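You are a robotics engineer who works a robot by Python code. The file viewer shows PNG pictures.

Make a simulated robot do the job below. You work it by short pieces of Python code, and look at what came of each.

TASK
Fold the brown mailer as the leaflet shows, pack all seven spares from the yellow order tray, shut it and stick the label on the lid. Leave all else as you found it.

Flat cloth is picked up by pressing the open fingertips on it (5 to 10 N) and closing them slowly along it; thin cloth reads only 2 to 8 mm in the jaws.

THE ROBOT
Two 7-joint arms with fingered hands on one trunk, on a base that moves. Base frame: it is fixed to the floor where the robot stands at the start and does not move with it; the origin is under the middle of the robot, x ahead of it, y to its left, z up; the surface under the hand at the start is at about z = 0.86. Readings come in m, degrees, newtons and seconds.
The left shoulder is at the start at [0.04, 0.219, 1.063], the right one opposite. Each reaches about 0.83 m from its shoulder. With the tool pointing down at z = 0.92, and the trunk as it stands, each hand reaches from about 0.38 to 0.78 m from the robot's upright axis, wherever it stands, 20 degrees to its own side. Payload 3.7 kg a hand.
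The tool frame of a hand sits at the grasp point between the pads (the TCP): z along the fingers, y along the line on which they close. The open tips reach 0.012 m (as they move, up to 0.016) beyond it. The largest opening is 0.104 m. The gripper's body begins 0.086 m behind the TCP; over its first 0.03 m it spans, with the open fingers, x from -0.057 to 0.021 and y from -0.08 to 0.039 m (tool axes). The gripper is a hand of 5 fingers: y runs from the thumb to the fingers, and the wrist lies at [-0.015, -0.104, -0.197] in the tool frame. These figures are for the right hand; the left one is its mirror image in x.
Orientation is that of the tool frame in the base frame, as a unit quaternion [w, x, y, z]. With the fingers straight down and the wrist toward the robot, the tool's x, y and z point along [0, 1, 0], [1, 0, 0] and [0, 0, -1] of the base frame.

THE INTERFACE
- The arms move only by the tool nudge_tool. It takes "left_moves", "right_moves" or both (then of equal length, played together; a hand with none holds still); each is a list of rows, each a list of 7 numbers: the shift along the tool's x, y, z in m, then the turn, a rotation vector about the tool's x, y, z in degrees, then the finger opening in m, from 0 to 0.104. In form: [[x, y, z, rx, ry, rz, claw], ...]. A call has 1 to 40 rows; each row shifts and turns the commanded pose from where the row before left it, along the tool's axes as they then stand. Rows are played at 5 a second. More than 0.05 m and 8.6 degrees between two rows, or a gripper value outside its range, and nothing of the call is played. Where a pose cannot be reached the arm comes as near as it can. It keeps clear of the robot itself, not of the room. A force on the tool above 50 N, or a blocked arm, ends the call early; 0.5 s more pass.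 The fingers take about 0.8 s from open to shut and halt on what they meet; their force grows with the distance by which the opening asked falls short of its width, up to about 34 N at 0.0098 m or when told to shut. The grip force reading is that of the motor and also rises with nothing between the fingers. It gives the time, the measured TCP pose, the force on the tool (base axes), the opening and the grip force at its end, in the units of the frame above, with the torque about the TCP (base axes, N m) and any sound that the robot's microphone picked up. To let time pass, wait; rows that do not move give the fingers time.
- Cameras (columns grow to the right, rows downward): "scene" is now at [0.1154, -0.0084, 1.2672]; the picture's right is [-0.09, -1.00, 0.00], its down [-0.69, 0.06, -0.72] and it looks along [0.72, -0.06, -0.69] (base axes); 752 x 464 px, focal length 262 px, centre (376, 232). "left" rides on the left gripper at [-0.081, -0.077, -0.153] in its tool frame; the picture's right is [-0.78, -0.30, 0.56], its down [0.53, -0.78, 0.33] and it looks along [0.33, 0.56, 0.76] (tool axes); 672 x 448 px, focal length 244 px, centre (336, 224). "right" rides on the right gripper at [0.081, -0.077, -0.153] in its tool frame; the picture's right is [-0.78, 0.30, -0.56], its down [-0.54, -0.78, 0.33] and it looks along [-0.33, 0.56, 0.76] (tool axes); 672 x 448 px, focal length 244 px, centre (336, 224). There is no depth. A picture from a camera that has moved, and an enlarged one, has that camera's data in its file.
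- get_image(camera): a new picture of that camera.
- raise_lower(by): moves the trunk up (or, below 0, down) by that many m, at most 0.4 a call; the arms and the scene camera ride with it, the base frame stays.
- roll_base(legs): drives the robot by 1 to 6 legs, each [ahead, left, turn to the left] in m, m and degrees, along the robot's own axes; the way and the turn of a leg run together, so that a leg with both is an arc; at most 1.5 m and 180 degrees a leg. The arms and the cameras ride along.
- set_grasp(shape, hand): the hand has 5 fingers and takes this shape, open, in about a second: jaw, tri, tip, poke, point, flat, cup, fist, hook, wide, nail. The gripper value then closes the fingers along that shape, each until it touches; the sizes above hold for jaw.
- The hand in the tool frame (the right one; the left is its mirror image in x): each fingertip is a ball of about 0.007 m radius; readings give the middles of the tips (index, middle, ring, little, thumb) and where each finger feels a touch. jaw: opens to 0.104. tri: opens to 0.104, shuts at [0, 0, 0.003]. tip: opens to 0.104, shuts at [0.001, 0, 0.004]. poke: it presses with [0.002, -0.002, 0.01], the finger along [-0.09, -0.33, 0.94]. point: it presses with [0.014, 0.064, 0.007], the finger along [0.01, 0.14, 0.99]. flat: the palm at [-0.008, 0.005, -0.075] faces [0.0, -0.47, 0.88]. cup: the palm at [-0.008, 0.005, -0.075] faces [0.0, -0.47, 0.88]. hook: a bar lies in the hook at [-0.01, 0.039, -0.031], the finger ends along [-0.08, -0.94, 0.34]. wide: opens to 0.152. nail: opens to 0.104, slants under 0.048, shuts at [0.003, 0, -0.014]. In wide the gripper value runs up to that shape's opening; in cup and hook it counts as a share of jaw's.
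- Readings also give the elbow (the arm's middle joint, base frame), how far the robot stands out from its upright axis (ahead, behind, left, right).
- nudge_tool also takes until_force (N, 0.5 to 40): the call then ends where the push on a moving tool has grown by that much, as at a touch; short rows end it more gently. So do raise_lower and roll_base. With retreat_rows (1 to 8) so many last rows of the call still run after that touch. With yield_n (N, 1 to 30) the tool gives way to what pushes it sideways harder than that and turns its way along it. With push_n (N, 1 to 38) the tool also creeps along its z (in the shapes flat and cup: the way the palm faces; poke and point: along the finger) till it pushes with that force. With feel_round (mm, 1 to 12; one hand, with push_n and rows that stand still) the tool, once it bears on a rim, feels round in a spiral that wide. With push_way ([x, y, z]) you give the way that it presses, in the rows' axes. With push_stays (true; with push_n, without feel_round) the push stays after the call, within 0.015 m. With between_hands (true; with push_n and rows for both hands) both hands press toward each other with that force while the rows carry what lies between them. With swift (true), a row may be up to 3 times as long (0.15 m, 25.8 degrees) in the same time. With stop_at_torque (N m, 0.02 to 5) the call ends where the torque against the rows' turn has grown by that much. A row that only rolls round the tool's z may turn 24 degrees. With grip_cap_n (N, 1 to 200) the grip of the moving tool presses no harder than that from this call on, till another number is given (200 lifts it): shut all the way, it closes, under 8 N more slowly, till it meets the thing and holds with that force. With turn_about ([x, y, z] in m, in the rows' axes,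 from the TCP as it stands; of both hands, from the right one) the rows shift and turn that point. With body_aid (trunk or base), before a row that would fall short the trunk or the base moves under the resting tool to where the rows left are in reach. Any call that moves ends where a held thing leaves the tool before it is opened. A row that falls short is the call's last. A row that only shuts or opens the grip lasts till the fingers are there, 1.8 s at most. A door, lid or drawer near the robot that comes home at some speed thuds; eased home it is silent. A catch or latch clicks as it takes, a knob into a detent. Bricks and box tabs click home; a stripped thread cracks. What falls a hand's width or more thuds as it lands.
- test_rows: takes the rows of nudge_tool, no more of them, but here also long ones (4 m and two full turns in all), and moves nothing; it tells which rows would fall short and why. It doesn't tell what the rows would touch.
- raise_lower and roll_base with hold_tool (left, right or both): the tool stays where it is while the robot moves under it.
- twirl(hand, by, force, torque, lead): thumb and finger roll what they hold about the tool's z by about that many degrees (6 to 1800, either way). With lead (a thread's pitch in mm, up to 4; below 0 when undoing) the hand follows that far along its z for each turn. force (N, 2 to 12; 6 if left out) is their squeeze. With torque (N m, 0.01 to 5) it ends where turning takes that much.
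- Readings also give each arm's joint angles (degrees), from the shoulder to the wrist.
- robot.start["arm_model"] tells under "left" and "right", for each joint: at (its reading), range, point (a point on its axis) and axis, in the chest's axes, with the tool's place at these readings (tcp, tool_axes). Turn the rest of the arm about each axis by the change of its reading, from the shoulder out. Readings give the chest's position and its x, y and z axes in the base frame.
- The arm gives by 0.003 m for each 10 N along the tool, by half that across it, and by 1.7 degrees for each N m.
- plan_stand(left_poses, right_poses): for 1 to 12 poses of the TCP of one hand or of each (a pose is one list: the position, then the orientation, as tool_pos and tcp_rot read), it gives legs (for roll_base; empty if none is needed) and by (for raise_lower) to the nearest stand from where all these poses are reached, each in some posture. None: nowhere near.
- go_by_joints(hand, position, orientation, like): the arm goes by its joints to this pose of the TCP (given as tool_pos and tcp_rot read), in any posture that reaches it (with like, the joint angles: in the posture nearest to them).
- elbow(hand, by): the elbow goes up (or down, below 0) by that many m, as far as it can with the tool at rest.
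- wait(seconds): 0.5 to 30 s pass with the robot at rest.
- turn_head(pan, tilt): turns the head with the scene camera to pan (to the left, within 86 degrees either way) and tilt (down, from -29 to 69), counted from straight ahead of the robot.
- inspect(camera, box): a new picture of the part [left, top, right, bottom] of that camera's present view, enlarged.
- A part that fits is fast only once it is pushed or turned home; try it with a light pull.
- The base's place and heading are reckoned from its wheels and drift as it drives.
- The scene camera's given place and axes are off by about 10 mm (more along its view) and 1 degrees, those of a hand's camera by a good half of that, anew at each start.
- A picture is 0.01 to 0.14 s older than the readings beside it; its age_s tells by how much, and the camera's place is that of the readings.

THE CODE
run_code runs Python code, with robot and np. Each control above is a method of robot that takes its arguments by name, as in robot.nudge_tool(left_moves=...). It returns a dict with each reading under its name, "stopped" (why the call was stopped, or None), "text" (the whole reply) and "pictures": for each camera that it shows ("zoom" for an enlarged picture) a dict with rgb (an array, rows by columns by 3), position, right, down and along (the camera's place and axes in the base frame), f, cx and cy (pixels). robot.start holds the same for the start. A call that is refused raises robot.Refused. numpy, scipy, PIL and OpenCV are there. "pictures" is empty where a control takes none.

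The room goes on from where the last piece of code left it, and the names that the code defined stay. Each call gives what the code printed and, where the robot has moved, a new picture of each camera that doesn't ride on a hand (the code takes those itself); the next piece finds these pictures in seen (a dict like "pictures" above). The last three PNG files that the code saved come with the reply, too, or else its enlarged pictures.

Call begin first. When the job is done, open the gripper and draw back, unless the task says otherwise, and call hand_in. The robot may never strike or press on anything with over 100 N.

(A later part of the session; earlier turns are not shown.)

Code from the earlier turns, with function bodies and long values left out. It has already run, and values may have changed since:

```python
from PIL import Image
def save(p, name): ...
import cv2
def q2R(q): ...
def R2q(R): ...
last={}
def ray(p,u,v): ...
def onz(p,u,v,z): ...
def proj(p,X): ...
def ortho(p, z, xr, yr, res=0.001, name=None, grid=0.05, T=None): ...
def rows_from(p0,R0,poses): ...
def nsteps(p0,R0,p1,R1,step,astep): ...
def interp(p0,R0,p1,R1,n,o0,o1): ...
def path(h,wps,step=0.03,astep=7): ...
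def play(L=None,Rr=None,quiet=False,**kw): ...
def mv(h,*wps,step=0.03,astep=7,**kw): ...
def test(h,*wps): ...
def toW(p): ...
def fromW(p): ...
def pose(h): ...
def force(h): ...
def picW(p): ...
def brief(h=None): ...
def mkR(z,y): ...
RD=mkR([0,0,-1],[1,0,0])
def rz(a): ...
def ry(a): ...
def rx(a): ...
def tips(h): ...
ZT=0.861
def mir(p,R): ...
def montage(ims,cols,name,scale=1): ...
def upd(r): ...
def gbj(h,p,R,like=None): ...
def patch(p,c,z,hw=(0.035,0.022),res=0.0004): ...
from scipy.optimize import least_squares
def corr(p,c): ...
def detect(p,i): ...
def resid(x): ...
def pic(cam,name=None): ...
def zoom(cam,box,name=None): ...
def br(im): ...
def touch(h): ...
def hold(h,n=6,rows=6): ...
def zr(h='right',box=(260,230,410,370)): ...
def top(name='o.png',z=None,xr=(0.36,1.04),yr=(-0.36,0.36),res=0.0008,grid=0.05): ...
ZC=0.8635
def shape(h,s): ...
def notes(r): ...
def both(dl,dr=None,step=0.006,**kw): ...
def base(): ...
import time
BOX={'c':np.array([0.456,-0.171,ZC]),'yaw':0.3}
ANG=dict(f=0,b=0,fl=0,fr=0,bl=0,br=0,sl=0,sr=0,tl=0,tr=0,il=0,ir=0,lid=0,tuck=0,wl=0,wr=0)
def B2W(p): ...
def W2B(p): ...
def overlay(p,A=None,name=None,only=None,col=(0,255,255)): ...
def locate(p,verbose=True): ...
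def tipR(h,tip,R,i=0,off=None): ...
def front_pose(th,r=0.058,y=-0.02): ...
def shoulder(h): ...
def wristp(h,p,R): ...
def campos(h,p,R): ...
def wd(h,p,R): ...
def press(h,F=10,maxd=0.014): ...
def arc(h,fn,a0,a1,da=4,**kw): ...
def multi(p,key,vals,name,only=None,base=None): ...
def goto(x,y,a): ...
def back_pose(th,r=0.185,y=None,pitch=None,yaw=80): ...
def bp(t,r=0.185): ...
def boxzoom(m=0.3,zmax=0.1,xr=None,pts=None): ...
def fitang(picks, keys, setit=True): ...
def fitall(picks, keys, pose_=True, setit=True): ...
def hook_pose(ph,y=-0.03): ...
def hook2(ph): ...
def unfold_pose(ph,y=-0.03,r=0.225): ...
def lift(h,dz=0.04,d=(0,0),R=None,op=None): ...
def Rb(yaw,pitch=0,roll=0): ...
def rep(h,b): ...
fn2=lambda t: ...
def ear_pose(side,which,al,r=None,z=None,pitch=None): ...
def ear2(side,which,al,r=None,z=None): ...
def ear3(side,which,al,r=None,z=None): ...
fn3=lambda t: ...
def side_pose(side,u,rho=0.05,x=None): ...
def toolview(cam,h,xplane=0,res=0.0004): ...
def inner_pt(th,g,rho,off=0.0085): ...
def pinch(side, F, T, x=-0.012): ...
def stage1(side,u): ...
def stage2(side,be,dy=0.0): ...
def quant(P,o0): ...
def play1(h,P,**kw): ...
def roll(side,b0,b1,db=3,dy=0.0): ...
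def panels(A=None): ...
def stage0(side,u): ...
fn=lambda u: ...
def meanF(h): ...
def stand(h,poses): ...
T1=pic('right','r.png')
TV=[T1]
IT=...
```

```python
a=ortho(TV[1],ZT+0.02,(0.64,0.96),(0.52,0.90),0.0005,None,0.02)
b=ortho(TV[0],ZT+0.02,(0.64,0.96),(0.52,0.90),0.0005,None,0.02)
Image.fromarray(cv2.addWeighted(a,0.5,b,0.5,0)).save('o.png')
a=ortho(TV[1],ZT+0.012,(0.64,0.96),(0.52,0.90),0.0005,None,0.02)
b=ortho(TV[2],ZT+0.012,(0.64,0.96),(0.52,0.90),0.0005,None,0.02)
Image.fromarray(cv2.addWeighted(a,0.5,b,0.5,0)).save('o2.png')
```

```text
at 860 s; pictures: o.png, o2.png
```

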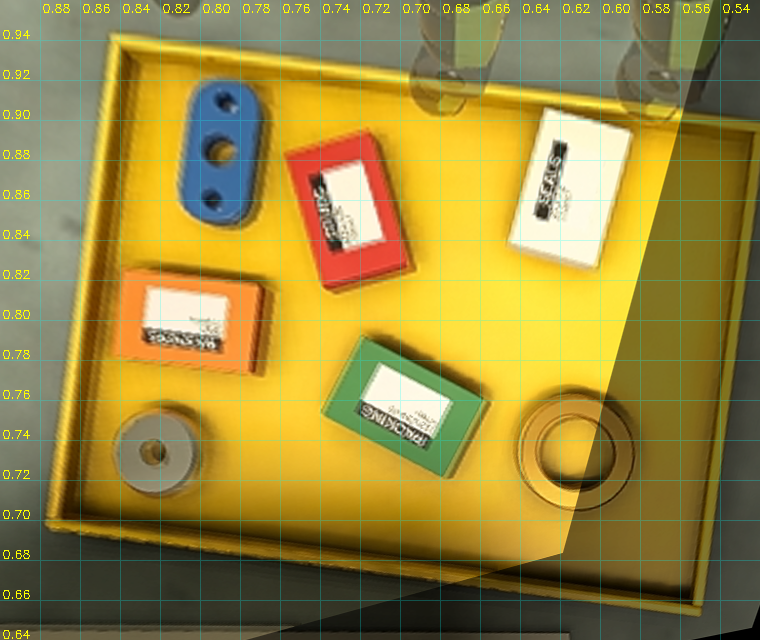

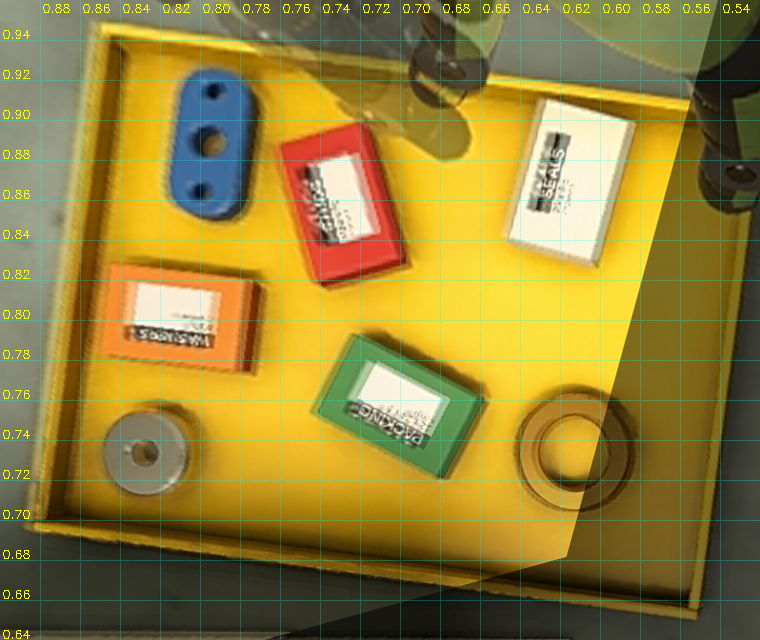

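```python
ITEM=dict(red=dict(c=(0.856,0.727),yaw=106,w=0.043,top=0.02),white=dict(c=(0.867,0.6145),yaw=75,w=0.045,top=0.02),
 green=dict(c=(0.757,0.698),yaw=62,w=0.069,top=0.02),orange=dict(c=(0.800,0.807),yaw=83.6,w=0.068,top=0.02),
 blue=dict(c=(0.886,0.792),yaw=82,w=0.038,top=0.015),ring=dict(c=(0.7345,0.613),yaw=70,w=0.057,top=0.012),disc=dict(c=(0.7335,0.8275),yaw=85,w=0.042,top=0.012))
mv('right',([0.76,0.50,1.10],rz(75)@RD,0.06))
shape('right','tri')
goto(0.135,0.60,52); brief('right'); print(shoulder('right'),toW(last['right_elbow']))
for k,it in ITEM.items():
    R=rz(it['yaw'])@RD; p=np.array([*it['c'],ZT+0.017]); P=path('right',[(p+[0,0,0.12],R,0.06),(p,R,0.06)],0.3,45)
    print(k,round(wd('right',p,R),3),robot.test_rows(right_moves=rows_from(*pose('right'),P))['text'].split('\n')[0])
T1=pic('right','r.png')
```

```text
right p [0.7613 0.5009 1.0984] z [-0.    0.01 -1.  ] y [0.25 0.97 0.  ] F [-0.5 -0.2 -0.1] op 0.0582 gf 0.1 J [ 57  78 -32  88  99 -82 -26]
right tri 0.0972 [[0.0091, 0.0575, 0.0032], [-0.0085, 0.0586, 0.0034], [-0.0259, -0.0075, -0.0499], [-0.0362, -0.009, -0.0578], [-0.0001, -0.059, 0.0025]]
base [ 0.1368  0.5966 51.7   ] None
right p [0.7816 0.6812 1.0987] z [-0.01  0.   -1.  ] y [0.09 1.   0.  ] F [-0.1  0.  -0.1] op 0.0985 gf 0.1 J [ 57  78 -32  88  99 -82 -26]
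[0.3355 0.4948 1.2023] [0.6208 0.3622 1.176 ]
red 0.594 every row is in reach
white 0.535 every row is in reach
green 0.42 every row is in reach
orange 0.527 every row is in reach
blue 0.597 every row is in reach
ring 0.399 every row is in reach
disc 0.481 every row is in reach
at 865 s; pictures: scene, r.png
```

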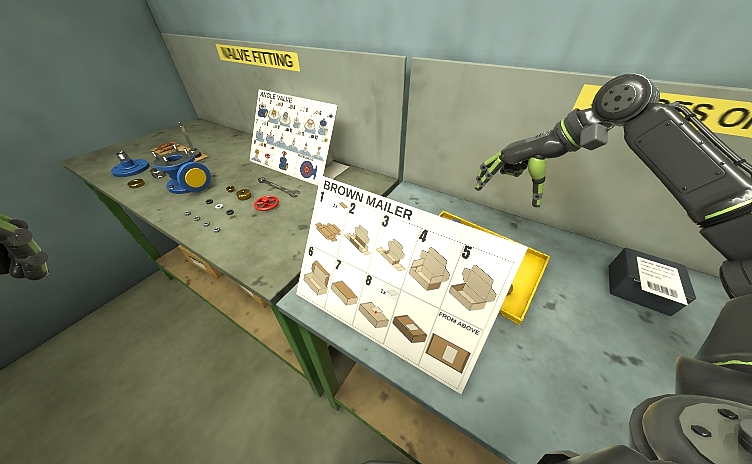

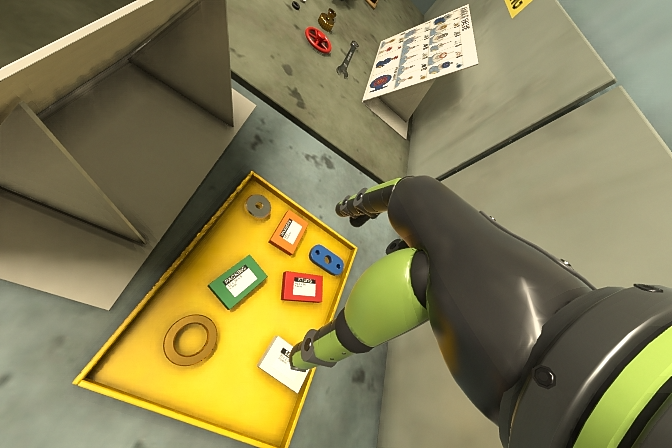

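```python
REF={k:(TV[0] if k in('ring','white') else TV[1]) for k in ITEM}
C0={k:np.array(v['c']) for k,v in ITEM.items()}
def refind(k,p,sr=0.02,res=0.0005):
    it=ITEM[k]; z=ZT+it['top']; c0=C0[k]; w=0.04 if k not in('disc','ring') else it['w']/2+0.004
    t=ortho(REF[k],z,(c0[0]-w,c0[0]+w),(c0[1]-w,c0[1]+w),res,None,None); c=np.array(it['c'])
    im=ortho(p,z,(c[0]-w-sr,c[0]+w+sr),(c[1]-w-sr,c[1]+w+sr),res,None,None)
    m=cv2.matchTemplate(im,t,cv2.TM_CCOEFF_NORMED); _,s,_,loc=cv2.minMaxLoc(m)
    d=np.array([sr-loc[1]*res,sr-loc[0]*res]); print(k,'match',round(s,2),'shift',d); return c+d,s
def showtray(p,k,name='o.png'):
    it=ITEM[k]; c=np.array(it['c']); res=0.0003; w=0.09
    im=ortho(p,ZT+it['top'],(c[0]-w,c[0]+w),(c[1]-w,c[1]+w),res,None,0.02)
    def px(q): return (int((c[1]+w-q[1])/res),int((c[0]+w-q[0])/res))
    R=rz(it['yaw'])@RD; g=np.array([*c,0])+R@np.array([it.get('dx',0),it.get('dy',0),0]); o=it.get('op',it['w']+0.014)/2+0.007
    cv2.drawMarker(im,px(c),(255,0,255),0,14,1)
    for q in([0.009,o,0],[-0.0085,o,0],[0,-o,0]): cv2.circle(im,px(g+R@np.array(q)),int(0.007/res),(255,0,255),1)
    Image.fromarray(im).save(name)
def hover(k,h=0.11):
    it=ITEM[k]; R=rz(it['yaw'])@RD; op=it.get('op',it['w']+0.014)
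    p=np.array([*it['c'],ZT+h])+R@np.array([it.get('dx',0),it.get('dy',0),0]); return p,R,op
ITEM['red'].update(dx=0.009,op=0.055)
p,R,op=hover('red'); mv('right',(p+[0,-0.06,0.03],R,op),step=0.025); upd(robot.wait(seconds=0.5))
pr=pic('right','r.png')
sh=[]
for k in('red','green','orange','blue'):
    c,s=refind(k,pr); sh.append(c-np.array(ITEM[k]['c']))
d=np.median(sh,0); print(d)
for k in ITEM: ITEM[k]['c']=np.array(ITEM[k]['c'])+d
showtray(pr,'red')
```

```text
right p [0.8467 0.6628 1.0008] z [ 0.  0. -1.] y [-0.28  0.96 -0.  ] F [-0.2 -0.8 -0.7] op 0.0549 gf 0.1 J [ 58  65 -34  56  98 -91 -68]
red match 0.88 shift [-0.0005  0.001 ]
green match 0.89 shift [-0.0005  0.0005]
orange match 0.88 shift [-0.0005  0.0005]
blue match 0.51 shift [-0.0015 -0.0005]
[-0.0005  0.0005]
at 867 s; pictures: scene, r.png, o.png
```

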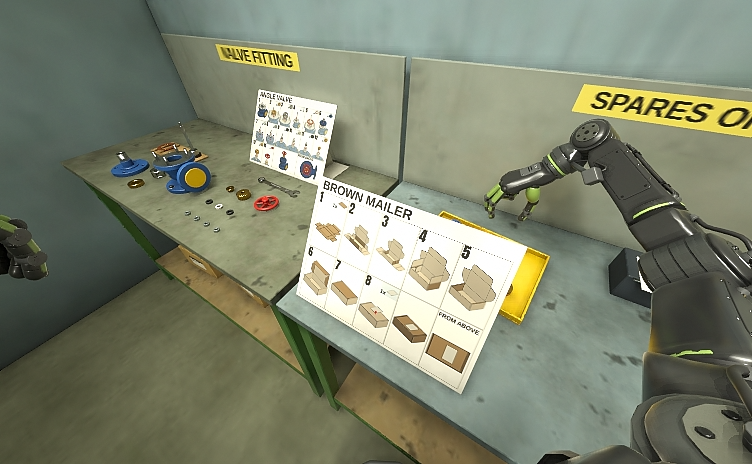

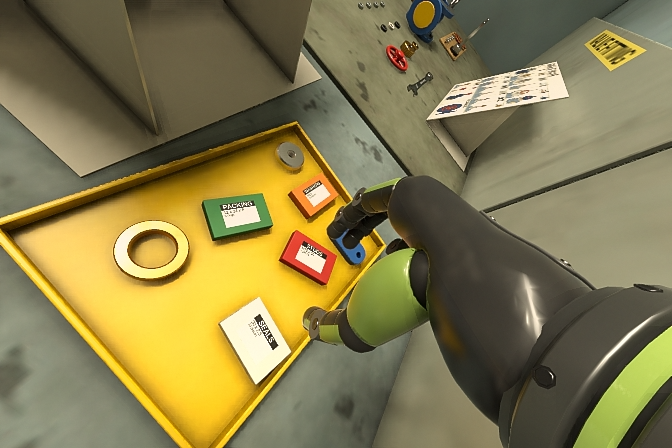

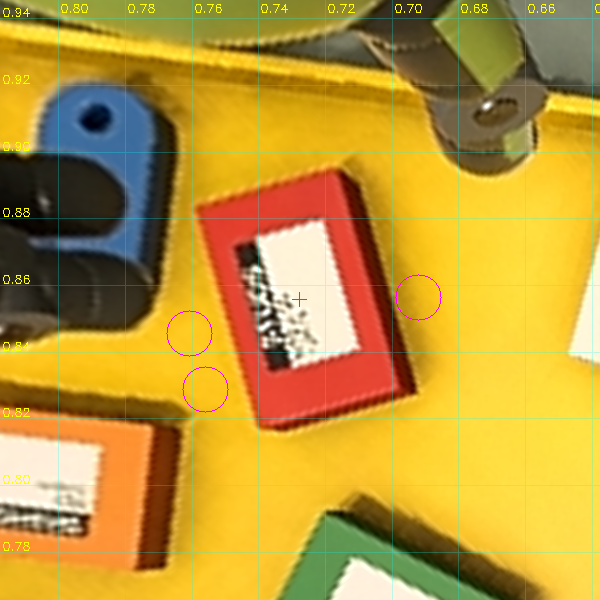

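```python
def pick(k,zg=0.0175,cap=12):
    p,R,op=hover(k,0.055); mv('right',(p,R,op),step=0.015,quiet=True)
    upd(robot.wait(seconds=0.5))
    p,R,op=hover(k,0.045); mv('right',(p,R,op),step=0.01,quiet=True)
    p,R,op=hover(k,zg); r=mv('right',(p,R,op),step=0.005,until_force=2); print('err',pose('right')[0]-p,touch('right'))
    if r['stopped'] and pose('right')[0][2]>p[2]+0.004: print('blocked'); return False
    p,R=pose('right'); r=play1('right',[(p,R,0.0)]*2,grip_cap_n=cap); 
    upd(robot.wait(seconds=0.5)); brief('right'); print(touch('right'))
    ITEM[k]['zg']=pose('right')[0][2]-ZT
    r=mv('right',(p+[0,0,0.03],R,0),step=0.008,quiet=True); print(r['stopped'])
    r=mv('right',(p+[0,0,0.09],R,0),step=0.02); print(meanF('right'),touch('right'))
    return True
pick('red'); pic('right','r.png');
```

```text
right p [0.847  0.7247 0.8773] z [-0.  0. -1.] y [-0.28  0.96  0.  ] F [-0.2  0.2  0.9] op 0.055 gf 0.1 J [ 53  51 -36  42  94 -79 -78]
STOPPED stopped in row 6 (right hand): the force on the tool changed by as much as was asked; the commanded pose now lies on the row's line, as far along as the tool got
err [ 0.0002 -0.0003 -0.0012] [[0.0135, 0.0377, 0.0117], [-0.0135, 0.0344, 0.0118], None, None, None]
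right p [0.847  0.7245 0.8774] z [ 0.  0. -1.] y [-0.28  0.96  0.  ] F [-0.3 -0.8  1.6] op 0.0396 gf 12.1 J [ 53  51 -36  42  94 -79 -78]
[[0.0091, 0.0234, 0.0051], [-0.0087, 0.0219, 0.0038], None, None, [0.0001, -0.0238, 0.0032]]
None
right p [0.8475 0.7255 0.9673] z [-0.    0.01 -1.  ] y [-0.28  0.96  0.01] F [ 0.7  0.1 -1.3] op 0.0394 gf 12.1 J [ 60  55 -34  50  92 -88 -69]
[-0.2  -0.07 -1.42] [[0.0081, 0.022, 0.0039], [-0.0088, 0.0209, 0.003], None, None, [-0.0006, -0.0229, 0.0023]]
at 878 s; pictures: scene, r.png
```

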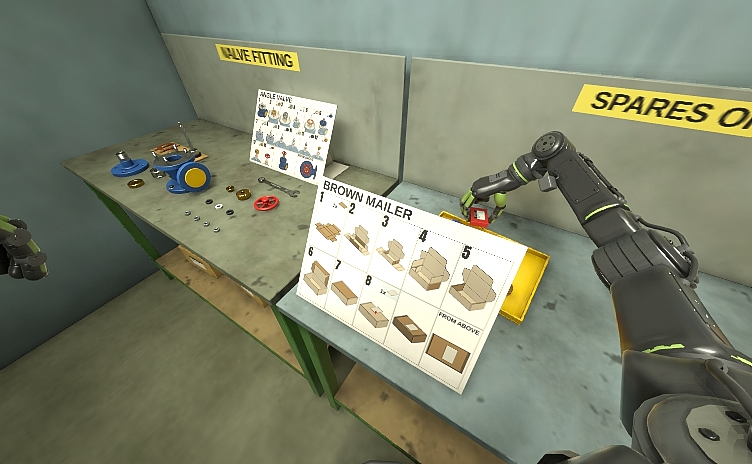

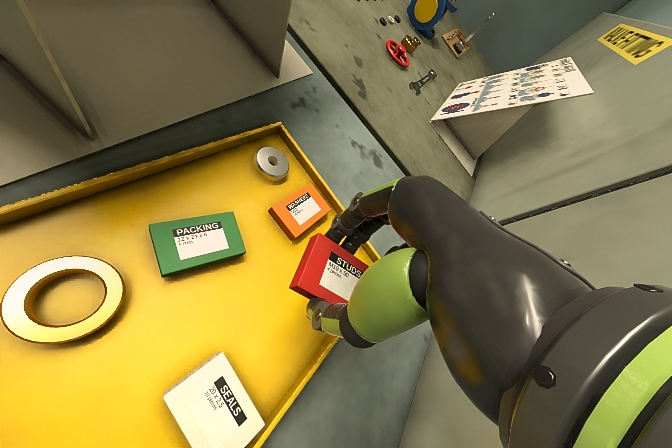

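```python
def rel(x,y,z,yaw):
    b=base(); return (np.array([b[0],b[1],0])+rz(b[2])@np.array([x,y,z]),rz(b[2]+yaw)@RD)
def to_box():
    p,R=pose('right')
    mv('right',([max(p[0],0.79),min(p[1],0.62),1.06],rz(80)@RD),([0.74,0.56,1.19],rz(85)@RD),rel(0.36,-0.36,1.22,35),step=0.03,quiet=True)
    goto(0.0,0.55,0); goto(0.0,0.13,0)
    upd(robot.turn_head(pan=-15,tilt=48)); brief('right')
def to_tray():
    mv('right',rel(0.36,-0.36,1.22,35),step=0.03,quiet=True)
    goto(0.0,0.58,52); goto(0.135,0.60,52)
    upd(robot.turn_head(pan=-25,tilt=42))
    mv('right',([0.76,0.56,1.19],rz(85)@RD),([0.80,0.60,1.04],rz(80)@RD),step=0.03); upd(robot.wait(seconds=0.5))
to_box()
pz=boxzoom(); overlay(pz,None,'o.png'); pr=pic('right'); overlay(pr,None,'r.png');
```

```text
base [0.0007 0.5557 0.1   ] None
base [ 0.0007  0.124  -0.1   ] None
right p [ 0.3507 -0.2363  1.2208] z [-0. -0. -1.] y [ 0.82  0.57 -0.  ] F [ 0.3  0.  -0.9] op 0.039 gf 12.2 J [ 20 106  11 109 124 -77 -11]
at 890 s; pictures: scene, o.png, r.png
```

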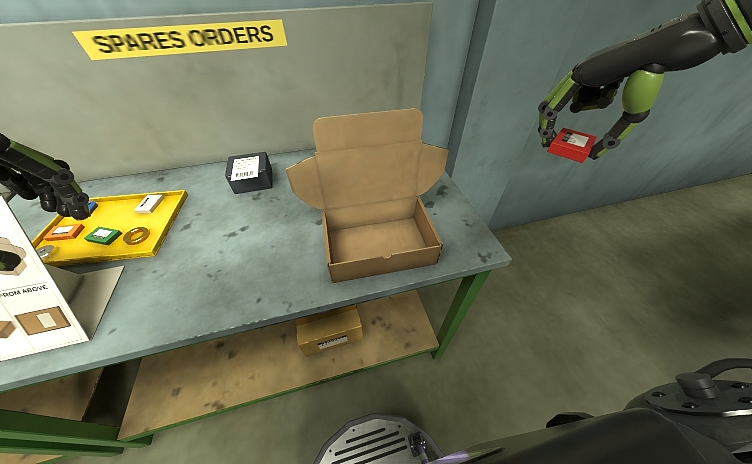

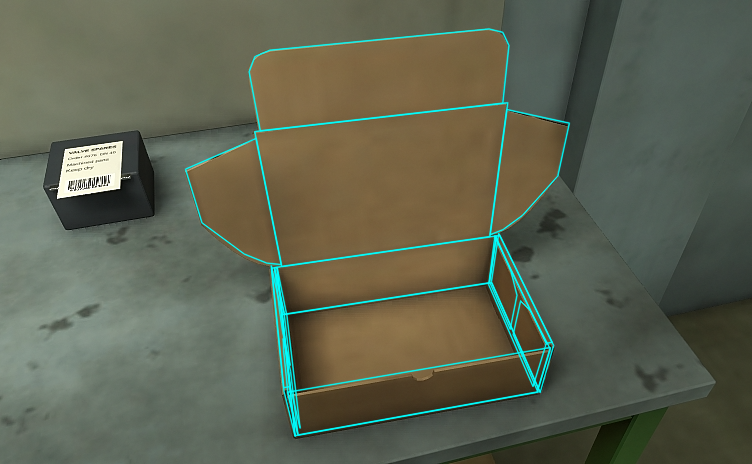

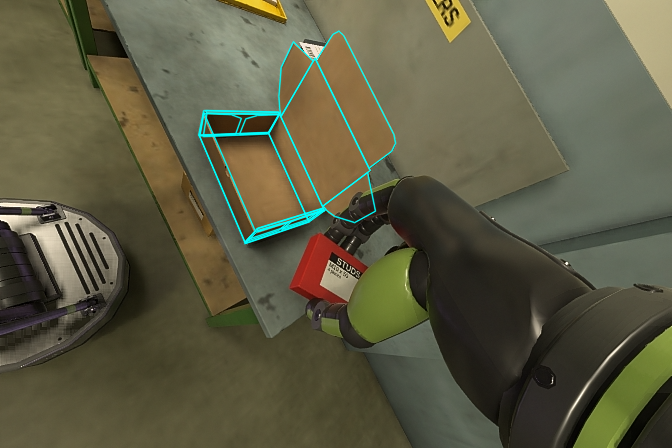

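```python
def place(k,xy,yaw,zbase,opx=0.012):
    it=ITEM[k]; R=Rb(yaw); zt=zbase+it['zg']-0.0045
    r=mv('right',(B2W([xy[0]-0.04,xy[1],0.17]),R),(B2W([*xy,0.125]),R),step=0.03,quiet=True)
    if r['stopped']: print(r['stopped']); return
    upd(robot.wait(seconds=0.5))
    r=mv('right',(B2W([*xy,zt+0.012]),R),step=0.012,quiet=True)
    if r['stopped']: print(r['stopped']); return
    upd(robot.wait(seconds=0.5))
    r=mv('right',(B2W([*xy,zt-0.005]),R),step=0.004,until_force=2); print('at',W2B(pose('right')[0]),'expected z',zt,meanF('right'))
    p,R=pose('right'); op=last['right_opening']+opx
    play1('right',[(p,R,op-0.005),(p,R,op),(p,R,op)]); print(touch('right'))
    r=mv('right',(p+[0,0,0.025],R,op),step=0.006,quiet=True); print(r['stopped'],meanF('right'),touch('right'))
    r=mv('right',(B2W([*xy,0.125]),R,op),(B2W([xy[0]-0.05,xy[1]-0.05,0.19]),R,op),step=0.02)
    if r['stopped']: mv('right',(B2W([*xy,0.125]),R,op),(B2W([xy[0]-0.05,xy[1]-0.05,0.19]),R,op),step=0.02)
    upd(robot.wait(seconds=0.5))
place('red',(-0.008,0.06),85,0.0)
pr=pic('right','r.png'); pz=boxzoom(); overlay(pz,None,'o.png');
```

```text
>> right hand out of reach, approached as far as the arm can: row 15 (row 15: joint 1, 2 at its end (1 is at the shoulder); short by 0.021 m and 0.0 degrees)
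  >> right hand out of reach, approached as far as the arm can: row 1 (row 1: joint 1, 2 at its end (1 is at the shoulder); short by 0.005 m and 0.0 degrees)
  >> right hand out of reach, approached as far as the arm can: row 2 (row 2: joint 1, 2 at its end (1 is at the shoulder); short by 0.005 m and 0.0 degrees)
right p [0.4974 0.044  1.0092] z [ 0.  0. -1.] y [0.15 0.99 0.  ] F [ 0.  -0.4 -1.4] op 0.039 gf 12.3 J [-67 146  56  91 140 -42 -51]
at [-0.0325  0.0577  0.1457] expected z 0.01189999999999997 [ 0.07 -0.01 -1.08]
None
None [-0.22  0.06  0.13] None
  >> right hand out of reach, approached as far as the arm can: row 1 (row 1: joint 1, 2 at its end (1 is at the shoulder); short by 0.004 m and 0.0 degrees)
right p [0.5036 0.0435 1.0202] z [ 0.  0. -1.] y [0.15 0.99 0.  ] F [ 0.1 -0.1  0.5] op 0.0504 gf 0.1 J [-66 147  57  89 140 -44 -51]
at 901 s; pictures: scene, r.png, o.png
```

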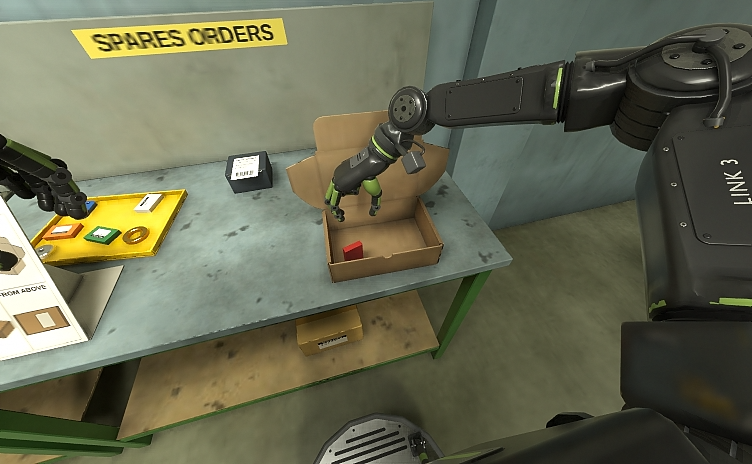

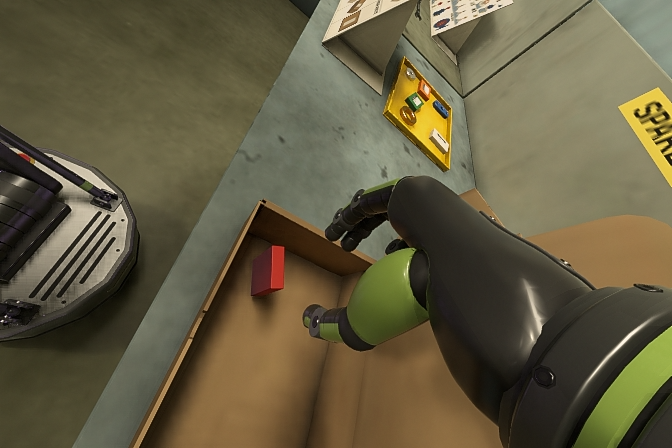

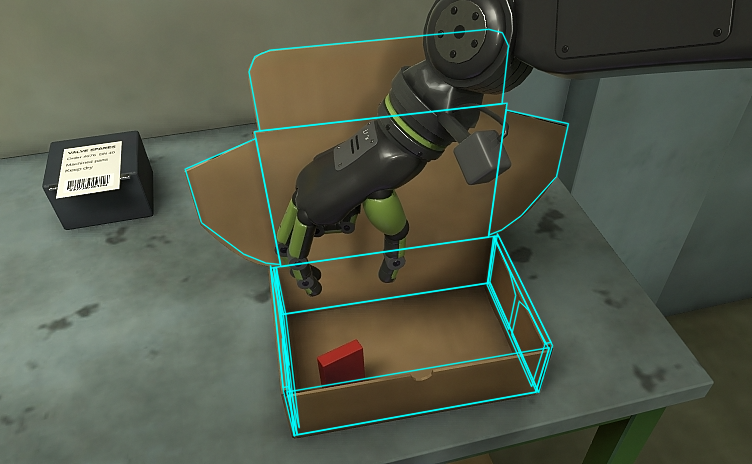

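```python
class Short(Exception): pass
_play=play
def play(L=None,Rr=None,quiet=False,soft=False,**kw):
    r=_play(L=L,Rr=Rr,quiet=quiet,**kw)
    if 'out of reach' in r['text'] and not soft: raise Short('fell short')
    return r
goto(-0.28,0.13,0)
p,R=rel(0.46,-0.22,1.08,20)
gbj('right',p,R,like=[65,45,-45,105,70,-90,20]); print(toW(last['right_elbow']))
```

```text
base [-0.2812  0.1318 -0.2   ] None
right p [ 0.178  -0.0897  1.0804] z [ 0.  0. -1.] y [0.94 0.34 0.  ] F [-0.5  0.1  0. ] op 0.0504 gf 0.1 J [ 62  55 -38 120  68 -91  31]
[-0.0684 -0.3371  1.1235]
at 908 s; pictures: scene
```

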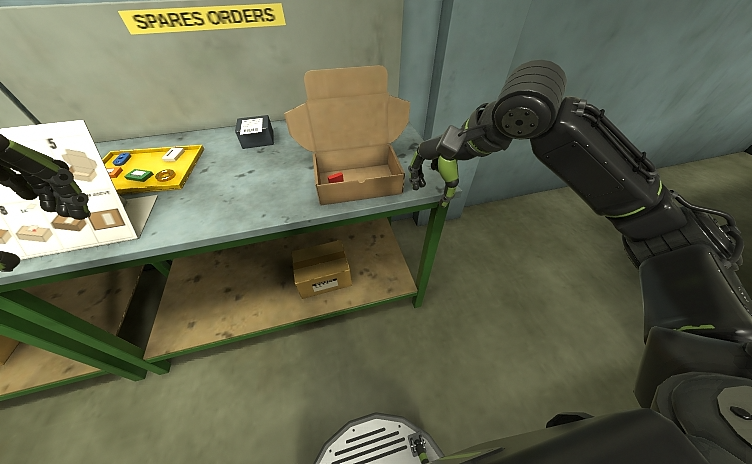

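```python
goto(0.0,0.13,0)
mv('right',(B2W([-0.03,-0.01,0.15]),Rb(75),0.06),step=0.03); upd(robot.wait(seconds=0.5))
pr=pic('right'); overlay(pr,None,'r.png'); pz=zoom('scene',[315,195,455,290],'z1.png'); overlay(pz,None,'o.png');
```

```text
base [-0.0074  0.1339  0.2   ] None
right p [ 0.4953 -0.0221  1.0118] z [-0.  0. -1.] y [ 0.32  0.95 -0.  ] F [-0.1  0.7 -0.2] op 0.0592 gf 0.0 J [ 60  41 -43  95  86 -84 -28]
at 914 s; pictures: scene, r.png, z1.png, o.png
```

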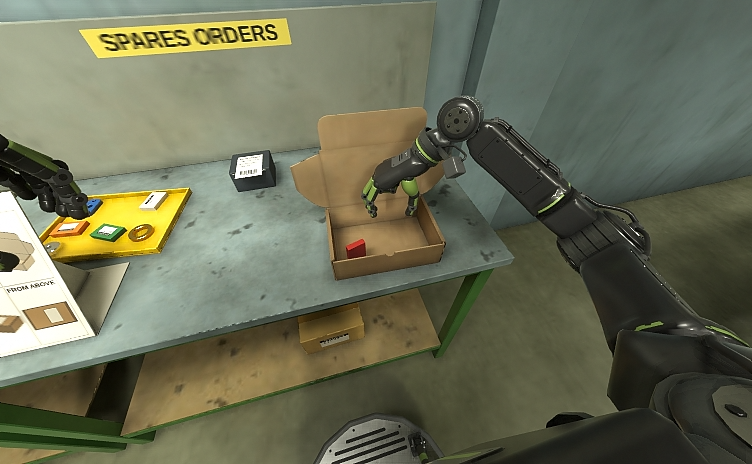

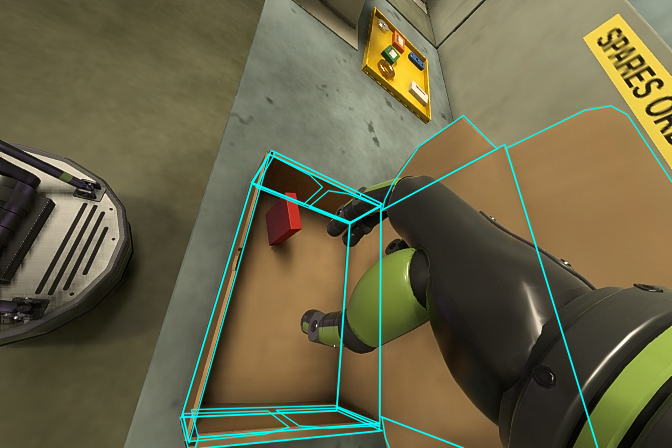

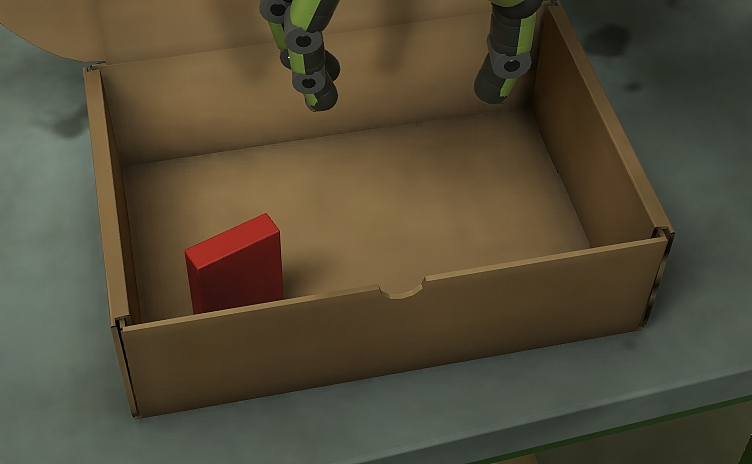

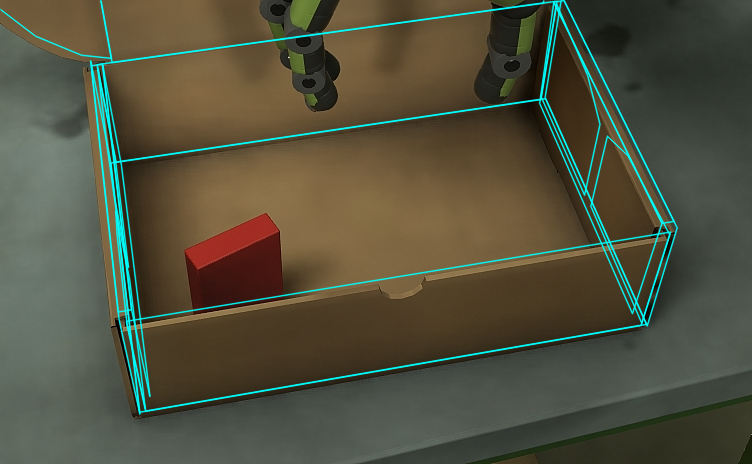

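```python
Q=np.array([onz(pz,u,v,ZC+0.068) for u,v in((185,250),(266,213),(280,231),(198,269))]); print(W2B(Q))
prz=zoom('right',[250,175,340,265],'r.png')
c=Q.mean(0); w=(Q[0]+Q[3]-Q[1]-Q[2])/2; yaw=np.degrees(np.arctan2(w[1],w[0])); print(c,np.linalg.norm(w),yaw,[proj(prz,q) for q in Q])
shape('right','tip')
```

```text
[[-0.0437  0.0974  0.068 ]
 [-0.0286  0.0559  0.068 ]
 [-0.0412  0.0511  0.068 ]
 [-0.0563  0.0928  0.068 ]]
[0.4886 0.0611 0.9315] 0.04424058895890793 106.29717803252905 [array([341.0255,  89.6085]), array([370.8134, 263.6579]), array([317.3676, 265.0714]), array([289.0488,  85.5175])]
right tip 0.0983 [[0.0005, 0.0595, 0.0015], [-0.0087, -0.0036, -0.0452], [-0.0242, -0.0065, -0.0552], [-0.0359, -0.0083, -0.0615], [-0.0004, -0.0596, 0.0014]]
at 914 s; pictures: scene, r.png
```

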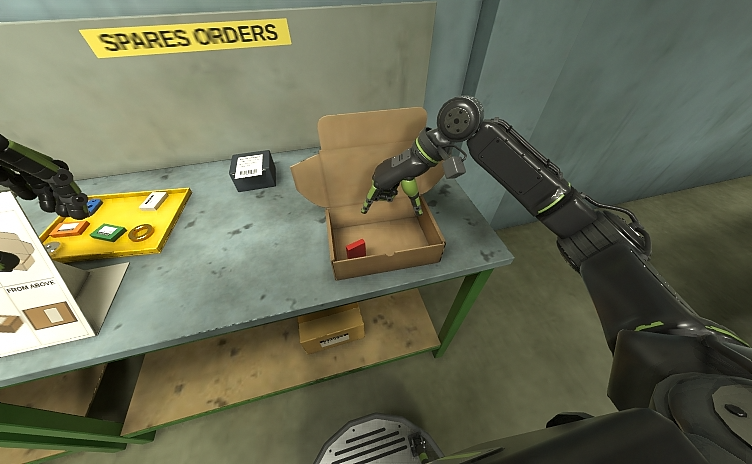

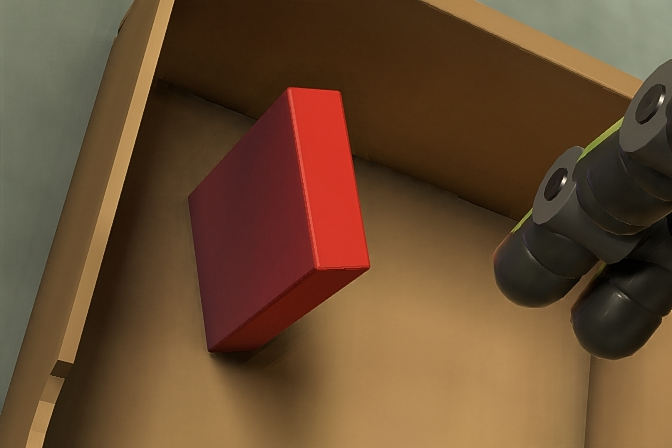

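```python
R=rz(yaw)@RD; p=c+[0,0,-0.006]
mv('right',(p+[0,0,0.04],R,0.056),step=0.02); upd(robot.wait(seconds=0.5))
r=mv('right',(p,R,0.056),step=0.006,until_force=2)
if not r['stopped']:
    p,R=pose('right'); play1('right',[(p,R,0)]*2,grip_cap_n=7); upd(robot.wait(seconds=0.5)); brief('right'); print(touch('right'))
    R2=Rb(86); q=B2W([-0.040,0.058,0.062])
    r=mv('right',(p+[0,0,0.005],R),(q+[0,0,0.005],R2),step=0.005,astep=4); print(meanF('right'))
    r=mv('right',(q+[0,0,-0.003],R2),step=0.002,until_force=2); print(W2B(pose('right')[0]))
    pic('right','r.png'); zoom('scene',[315,195,455,290],'z1.png')
```

```text
right p [0.4897 0.0614 0.9661] z [ 0. -0. -1.] y [-0.29  0.96 -0.  ] F [-0.1  0.1  0.8] op 0.0566 gf 0.1 J [ 63  24 -50  78  92 -92 -61]
right p [0.4895 0.0622 0.926 ] z [ 0.    0.01 -1.  ] y [-0.28  0.96  0.01] F [-0.2  1.  -0.4] op 0.0567 gf 0.2 J [ 59  24 -51  76  89 -89 -64]
right p [0.4896 0.0621 0.9259] z [ 0.    0.01 -1.  ] y [-0.28  0.96  0.01] F [-0.2  0.9  0. ] op 0.0392 gf 7.2 J [ 59  24 -51  76  89 -89 -64]
[[-0.0001, 0.0221, 0.0045], None, None, None, [0.0002, -0.0231, 0.0024]]
right p [0.4887 0.0448 0.9312] z [-0. -0. -1.] y [ 0.13  0.99 -0.  ] F [ 0.8  0.1 -1.9] op 0.0392 gf 7.2 J [ 54  31 -49  90  82 -79 -39]
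[-0.24  0.41 -0.93]
right p [0.4908 0.0443 0.9254] z [-0.   -0.01 -1.  ] y [ 0.13  0.99 -0.01] F [-0.6 -0.1  0.8] op 0.0396 gf 7.4 J [ 54  31 -49  89  81 -78 -39]
STOPPED stopped in row 5 (right hand): the force on the tool changed by as much as was asked; the commanded pose now lies on the row's line, as far along as the tool got
[-0.0392  0.0576  0.0619]
at 925 s; pictures: scene, r.png, z1.png
```

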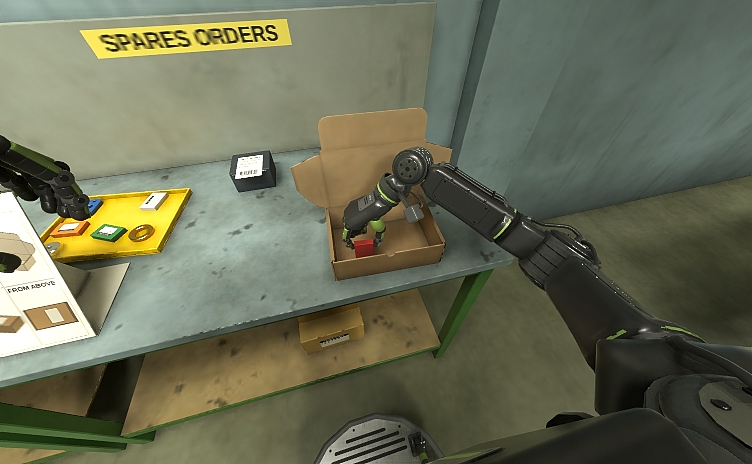

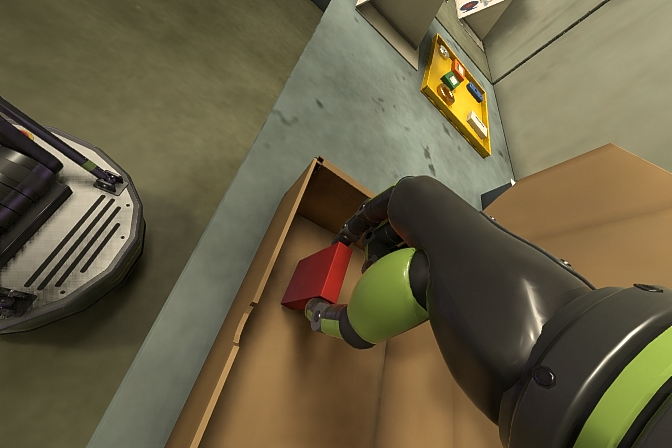

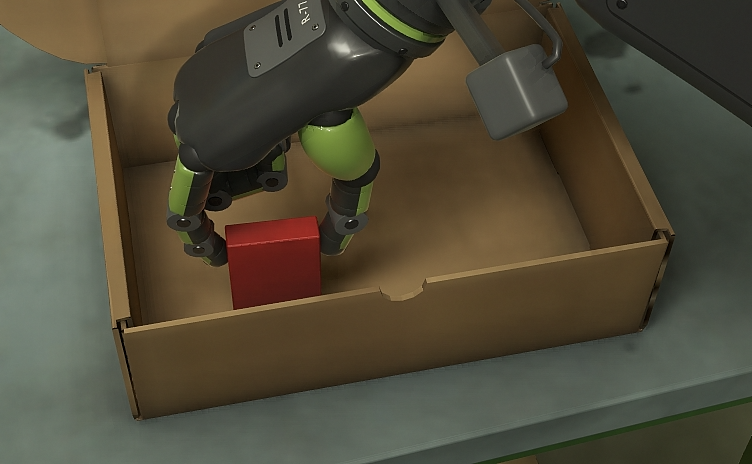

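```python
def lean(a): return rz(BOX['yaw'])@ry(-a)@rz(86)@RD
P=[]
for t in np.arange(5,41,5):
    a=np.radians(t); x=-0.0317-0.0075*np.cos(a)+0.057*np.sin(a); z=0.057*np.cos(a)+0.0075*np.sin(a)+0.004
    P.append((B2W([x,0.058,z]),lean(t/8),0))
P.append((B2W([0.008,0.058,0.017]),lean(8),0))
r=mv('right',*P,step=0.004,until_force=8); print(W2B(pose('right')[0]),meanF('right'))
zoom('scene',[315,195,455,290],'z1.png'); pic('right','r.png');
```

```text
right p [0.5374 0.0415 0.8789] z [ 0.14 -0.01 -0.99] y [0.13 0.99 0.01] F [ 0.1  0.1 -0.2] op 0.04 gf 7.5 J [ 52  28 -50  80  76 -69 -50]
[0.0075 0.0578 0.0154] [ 0.43 -0.36 -0.68]
at 931 s; pictures: scene, z1.png, r.png
```

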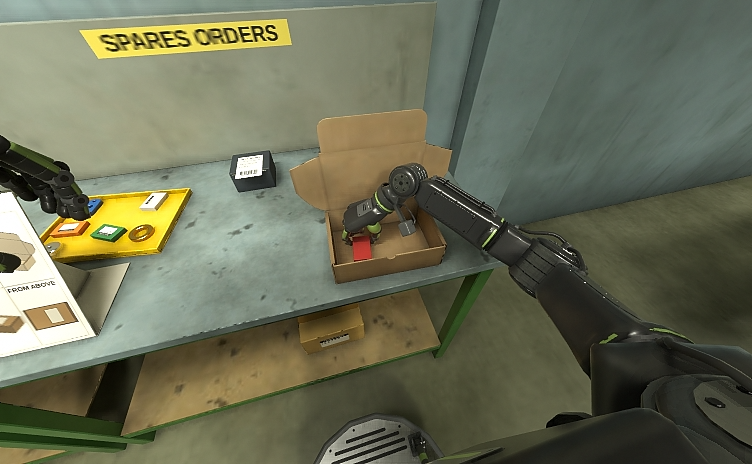

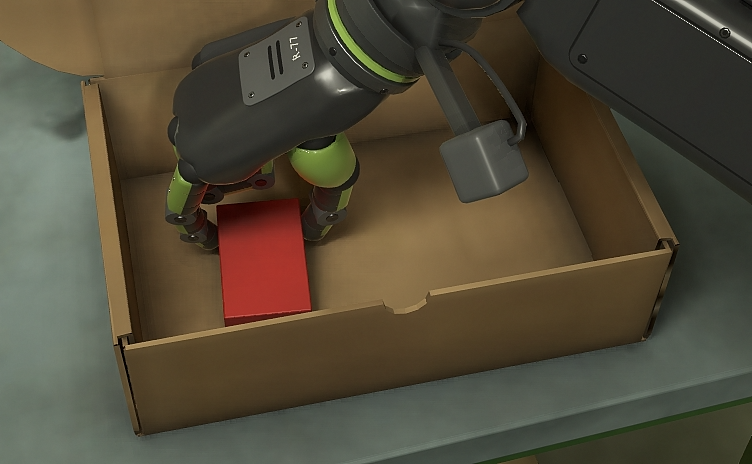

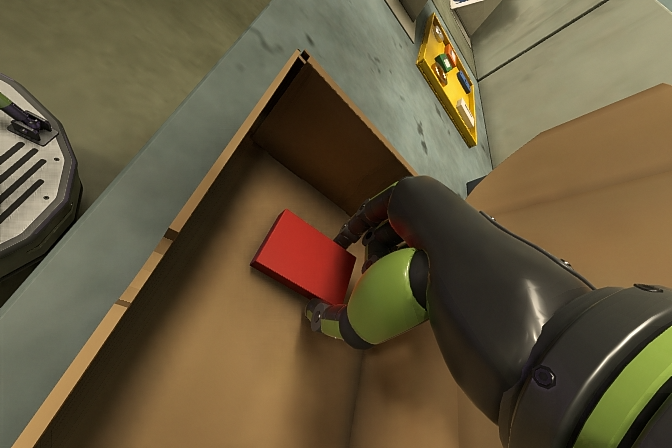

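```python
p,R=pose('right'); mv('right',(p+[0.012,-0.001,-0.002],R),step=0.004,until_force=4)
p,R=pose('right'); play1('right',[(p,R,0.046),(p,R,0.053),(p,R,0.053)])
lift('right',0.03,op=0.053)
mv('right',(B2W([0.005,0.055,0.13]),lean(8)),(B2W([-0.04,-0.03,0.18]),Rb(70),0.06),step=0.02); upd(robot.wait(seconds=0.5))
shape('right','tri')
pr=pic('right'); pz=zoom('scene',[315,195,455,290],'z1.png')
def boxtop(p,z,name,res=0.0005):
    return ortho(p,z,(-0.11,0.11),(-0.15,0.15),res,name,0.02,T=(BOX['c'],rz(BOX['yaw'])))
boxtop(pr,0.0155,'o.png');
```

```text
right p [0.549  0.0401 0.8788] z [ 0.14 -0.01 -0.99] y [0.13 0.99 0.01] F [-0.7 -0.7 -1. ] op 0.04 gf 7.4 J [ 53  27 -50  77  76 -69 -53]
right p [0.5503 0.0411 0.9086] z [ 0.14 -0.01 -0.99] y [0.13 0.99 0.01] F [ 0.1 -0.2  1.1] op 0.0523 gf 0.0 J [ 55  28 -49  79  77 -72 -50]
right p [ 0.4847 -0.0455  1.0431] z [-0.  0. -1.] y [0.4  0.91 0.  ] F [0.7 0.1 0.2] op 0.0581 gf 0.0 J [ 60  45 -40  99  87 -86 -22]
right tri 0.0973 [[0.0094, 0.0585, 0.0031], [-0.0092, 0.0551, 0.0046], [-0.0253, -0.0062, -0.0561], [-0.0356, -0.0089, -0.0624], [-0.0002, -0.0589, 0.0022]]
at 939 s; pictures: scene, z1.png, o.png
```

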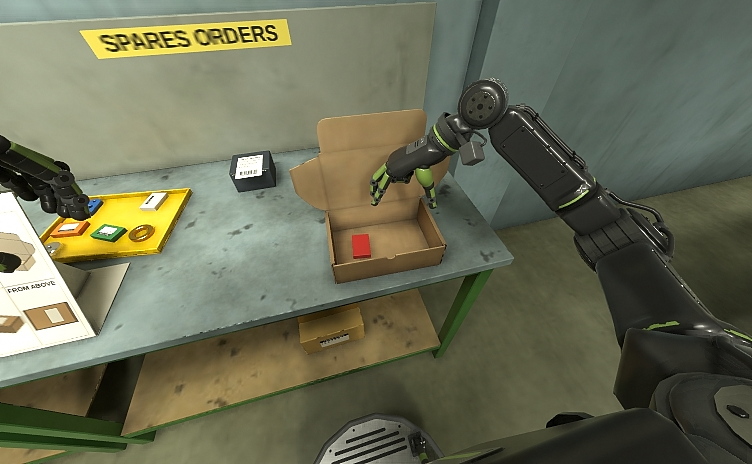

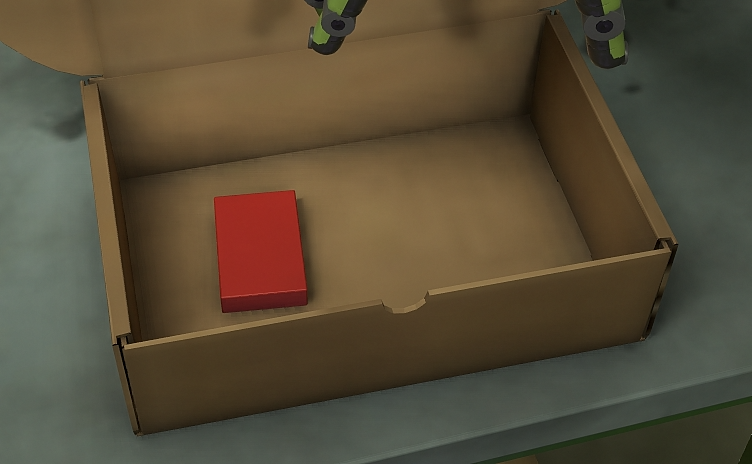

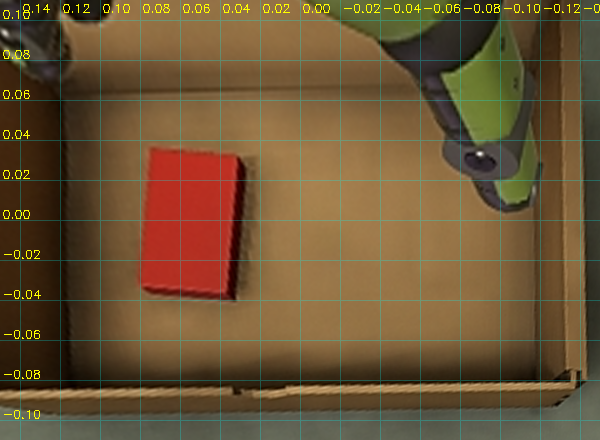

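```python
from scipy.optimize import minimize
def masks(p):
    x=np.asarray(p['rgb']).astype(float); s=x.sum(-1)+1; r,g,b=x[...,0]/s,x[...,1]/s,x[...,2]/s
    brown=np.clip(((r-b)-0.06)/0.08,0,1)*(r>g)
    mx=x.max(-1); grey=(r-b<0.06)
    hand=((g>r+0.03)&(g>b+0.12))|(grey&(mx<62))
    hand=cv2.dilate(hand.astype(np.uint8),np.ones((7,7),np.uint8))>0
    return brown,~hand
def render(p,c,yaw,A,shape):
    im=np.zeros(shape,np.uint8); P=panels(A); Rz=rz(yaw)
    ex=[np.array([(-.0865,-.1325,-.0025),(-.0865,.1325,-.0025),(-.0865,.1325,.01),(-.0865,-.1325,.01)])]+[np.array([(-.086,s*.1325,-.0025),(.086,s*.1325,-.0025),(.086,s*.1325,.079),(-.086,s*.1325,.079)]) for s in(1,-1)]
    for pts in list(P.values())+ex:
        W=pts@Rz.T+c; d=W-p['position']; z=d@p['along']
        if (z<0.02).any(): continue
        uv=np.stack([p['cx']+p['f']*(d@p['right'])/z,p['cy']+p['f']*(d@p['down'])/z],1)-0.5
        t=np.zeros(shape,np.uint8); cv2.fillPoly(t,[np.round(uv*16).astype(np.int32)],255,cv2.LINE_AA,4); im=np.maximum(im,t)
    return im/255.0
def autofit(pics,keys=('lid',),pose_=True):
    D=[]
    for p in pics:
        m,v=masks(p); r0=render(p,BOX['c'],BOX['yaw'],{},m.shape)
        near=cv2.dilate((r0>0.5).astype(np.uint8),np.ones((41,41),np.uint8))>0
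        D.append((p,cv2.GaussianBlur(m,(0,0),1.5),v&near))
    c0=BOX['c'].copy(); y0=BOX['yaw']; a0=[ANG[k] for k in keys]
    def res(x):
        A={k:a+d for k,a,d in zip(keys,a0,x[3:])}; w=1 if pose_ else 0
        return np.concatenate([(cv2.GaussianBlur(render(p,c0+[w*x[0]*0.003,w*x[1]*0.003,0],y0+w*x[2],A,m.shape),(0,0),1.5)-m)[v][::3] for p,m,v in D]+[x*0.05])
    def jac(x): return np.stack([(res(x+0.5*e)-res(x-0.5*e)) for e in np.eye(len(x))],1)
    s=least_squares(res,np.zeros(3+len(keys)),jac=jac,max_nfev=25,loss='soft_l1',f_scale=0.4); x=s.x
    if pose_: BOX['c']=c0+[x[0]*0.003,x[1]*0.003,0]; BOX['yaw']=float(y0+x[2])
    for k,a,d in zip(keys,a0,x[3:]): ANG[k]=round(float(a+d),1)
    print('fit',BOX['c'][:2],round(BOX['yaw'],2),{k:ANG[k] for k in keys})
mv('right',rel(0.42,-0.30,1.12,25),step=0.03); upd(robot.wait(seconds=0.5))
t=time.time(); pz=boxzoom(); autofit([pz]); print(time.time()-t); overlay(pz,None,'o.png');
```

```text
right p [ 0.4105 -0.1631  1.1188] z [ 0. -0. -1.] y [0.9  0.43 0.  ] F [ 0.1 -0.2  0.6] op 0.0988 gf 0.1 J [ 57  72 -27 121  85 -87  17]
fit [ 0.5183 -0.0112] -2.79 {'lid': -1.1}
2.7667646408081055
at 942 s; pictures: scene, o.png
```

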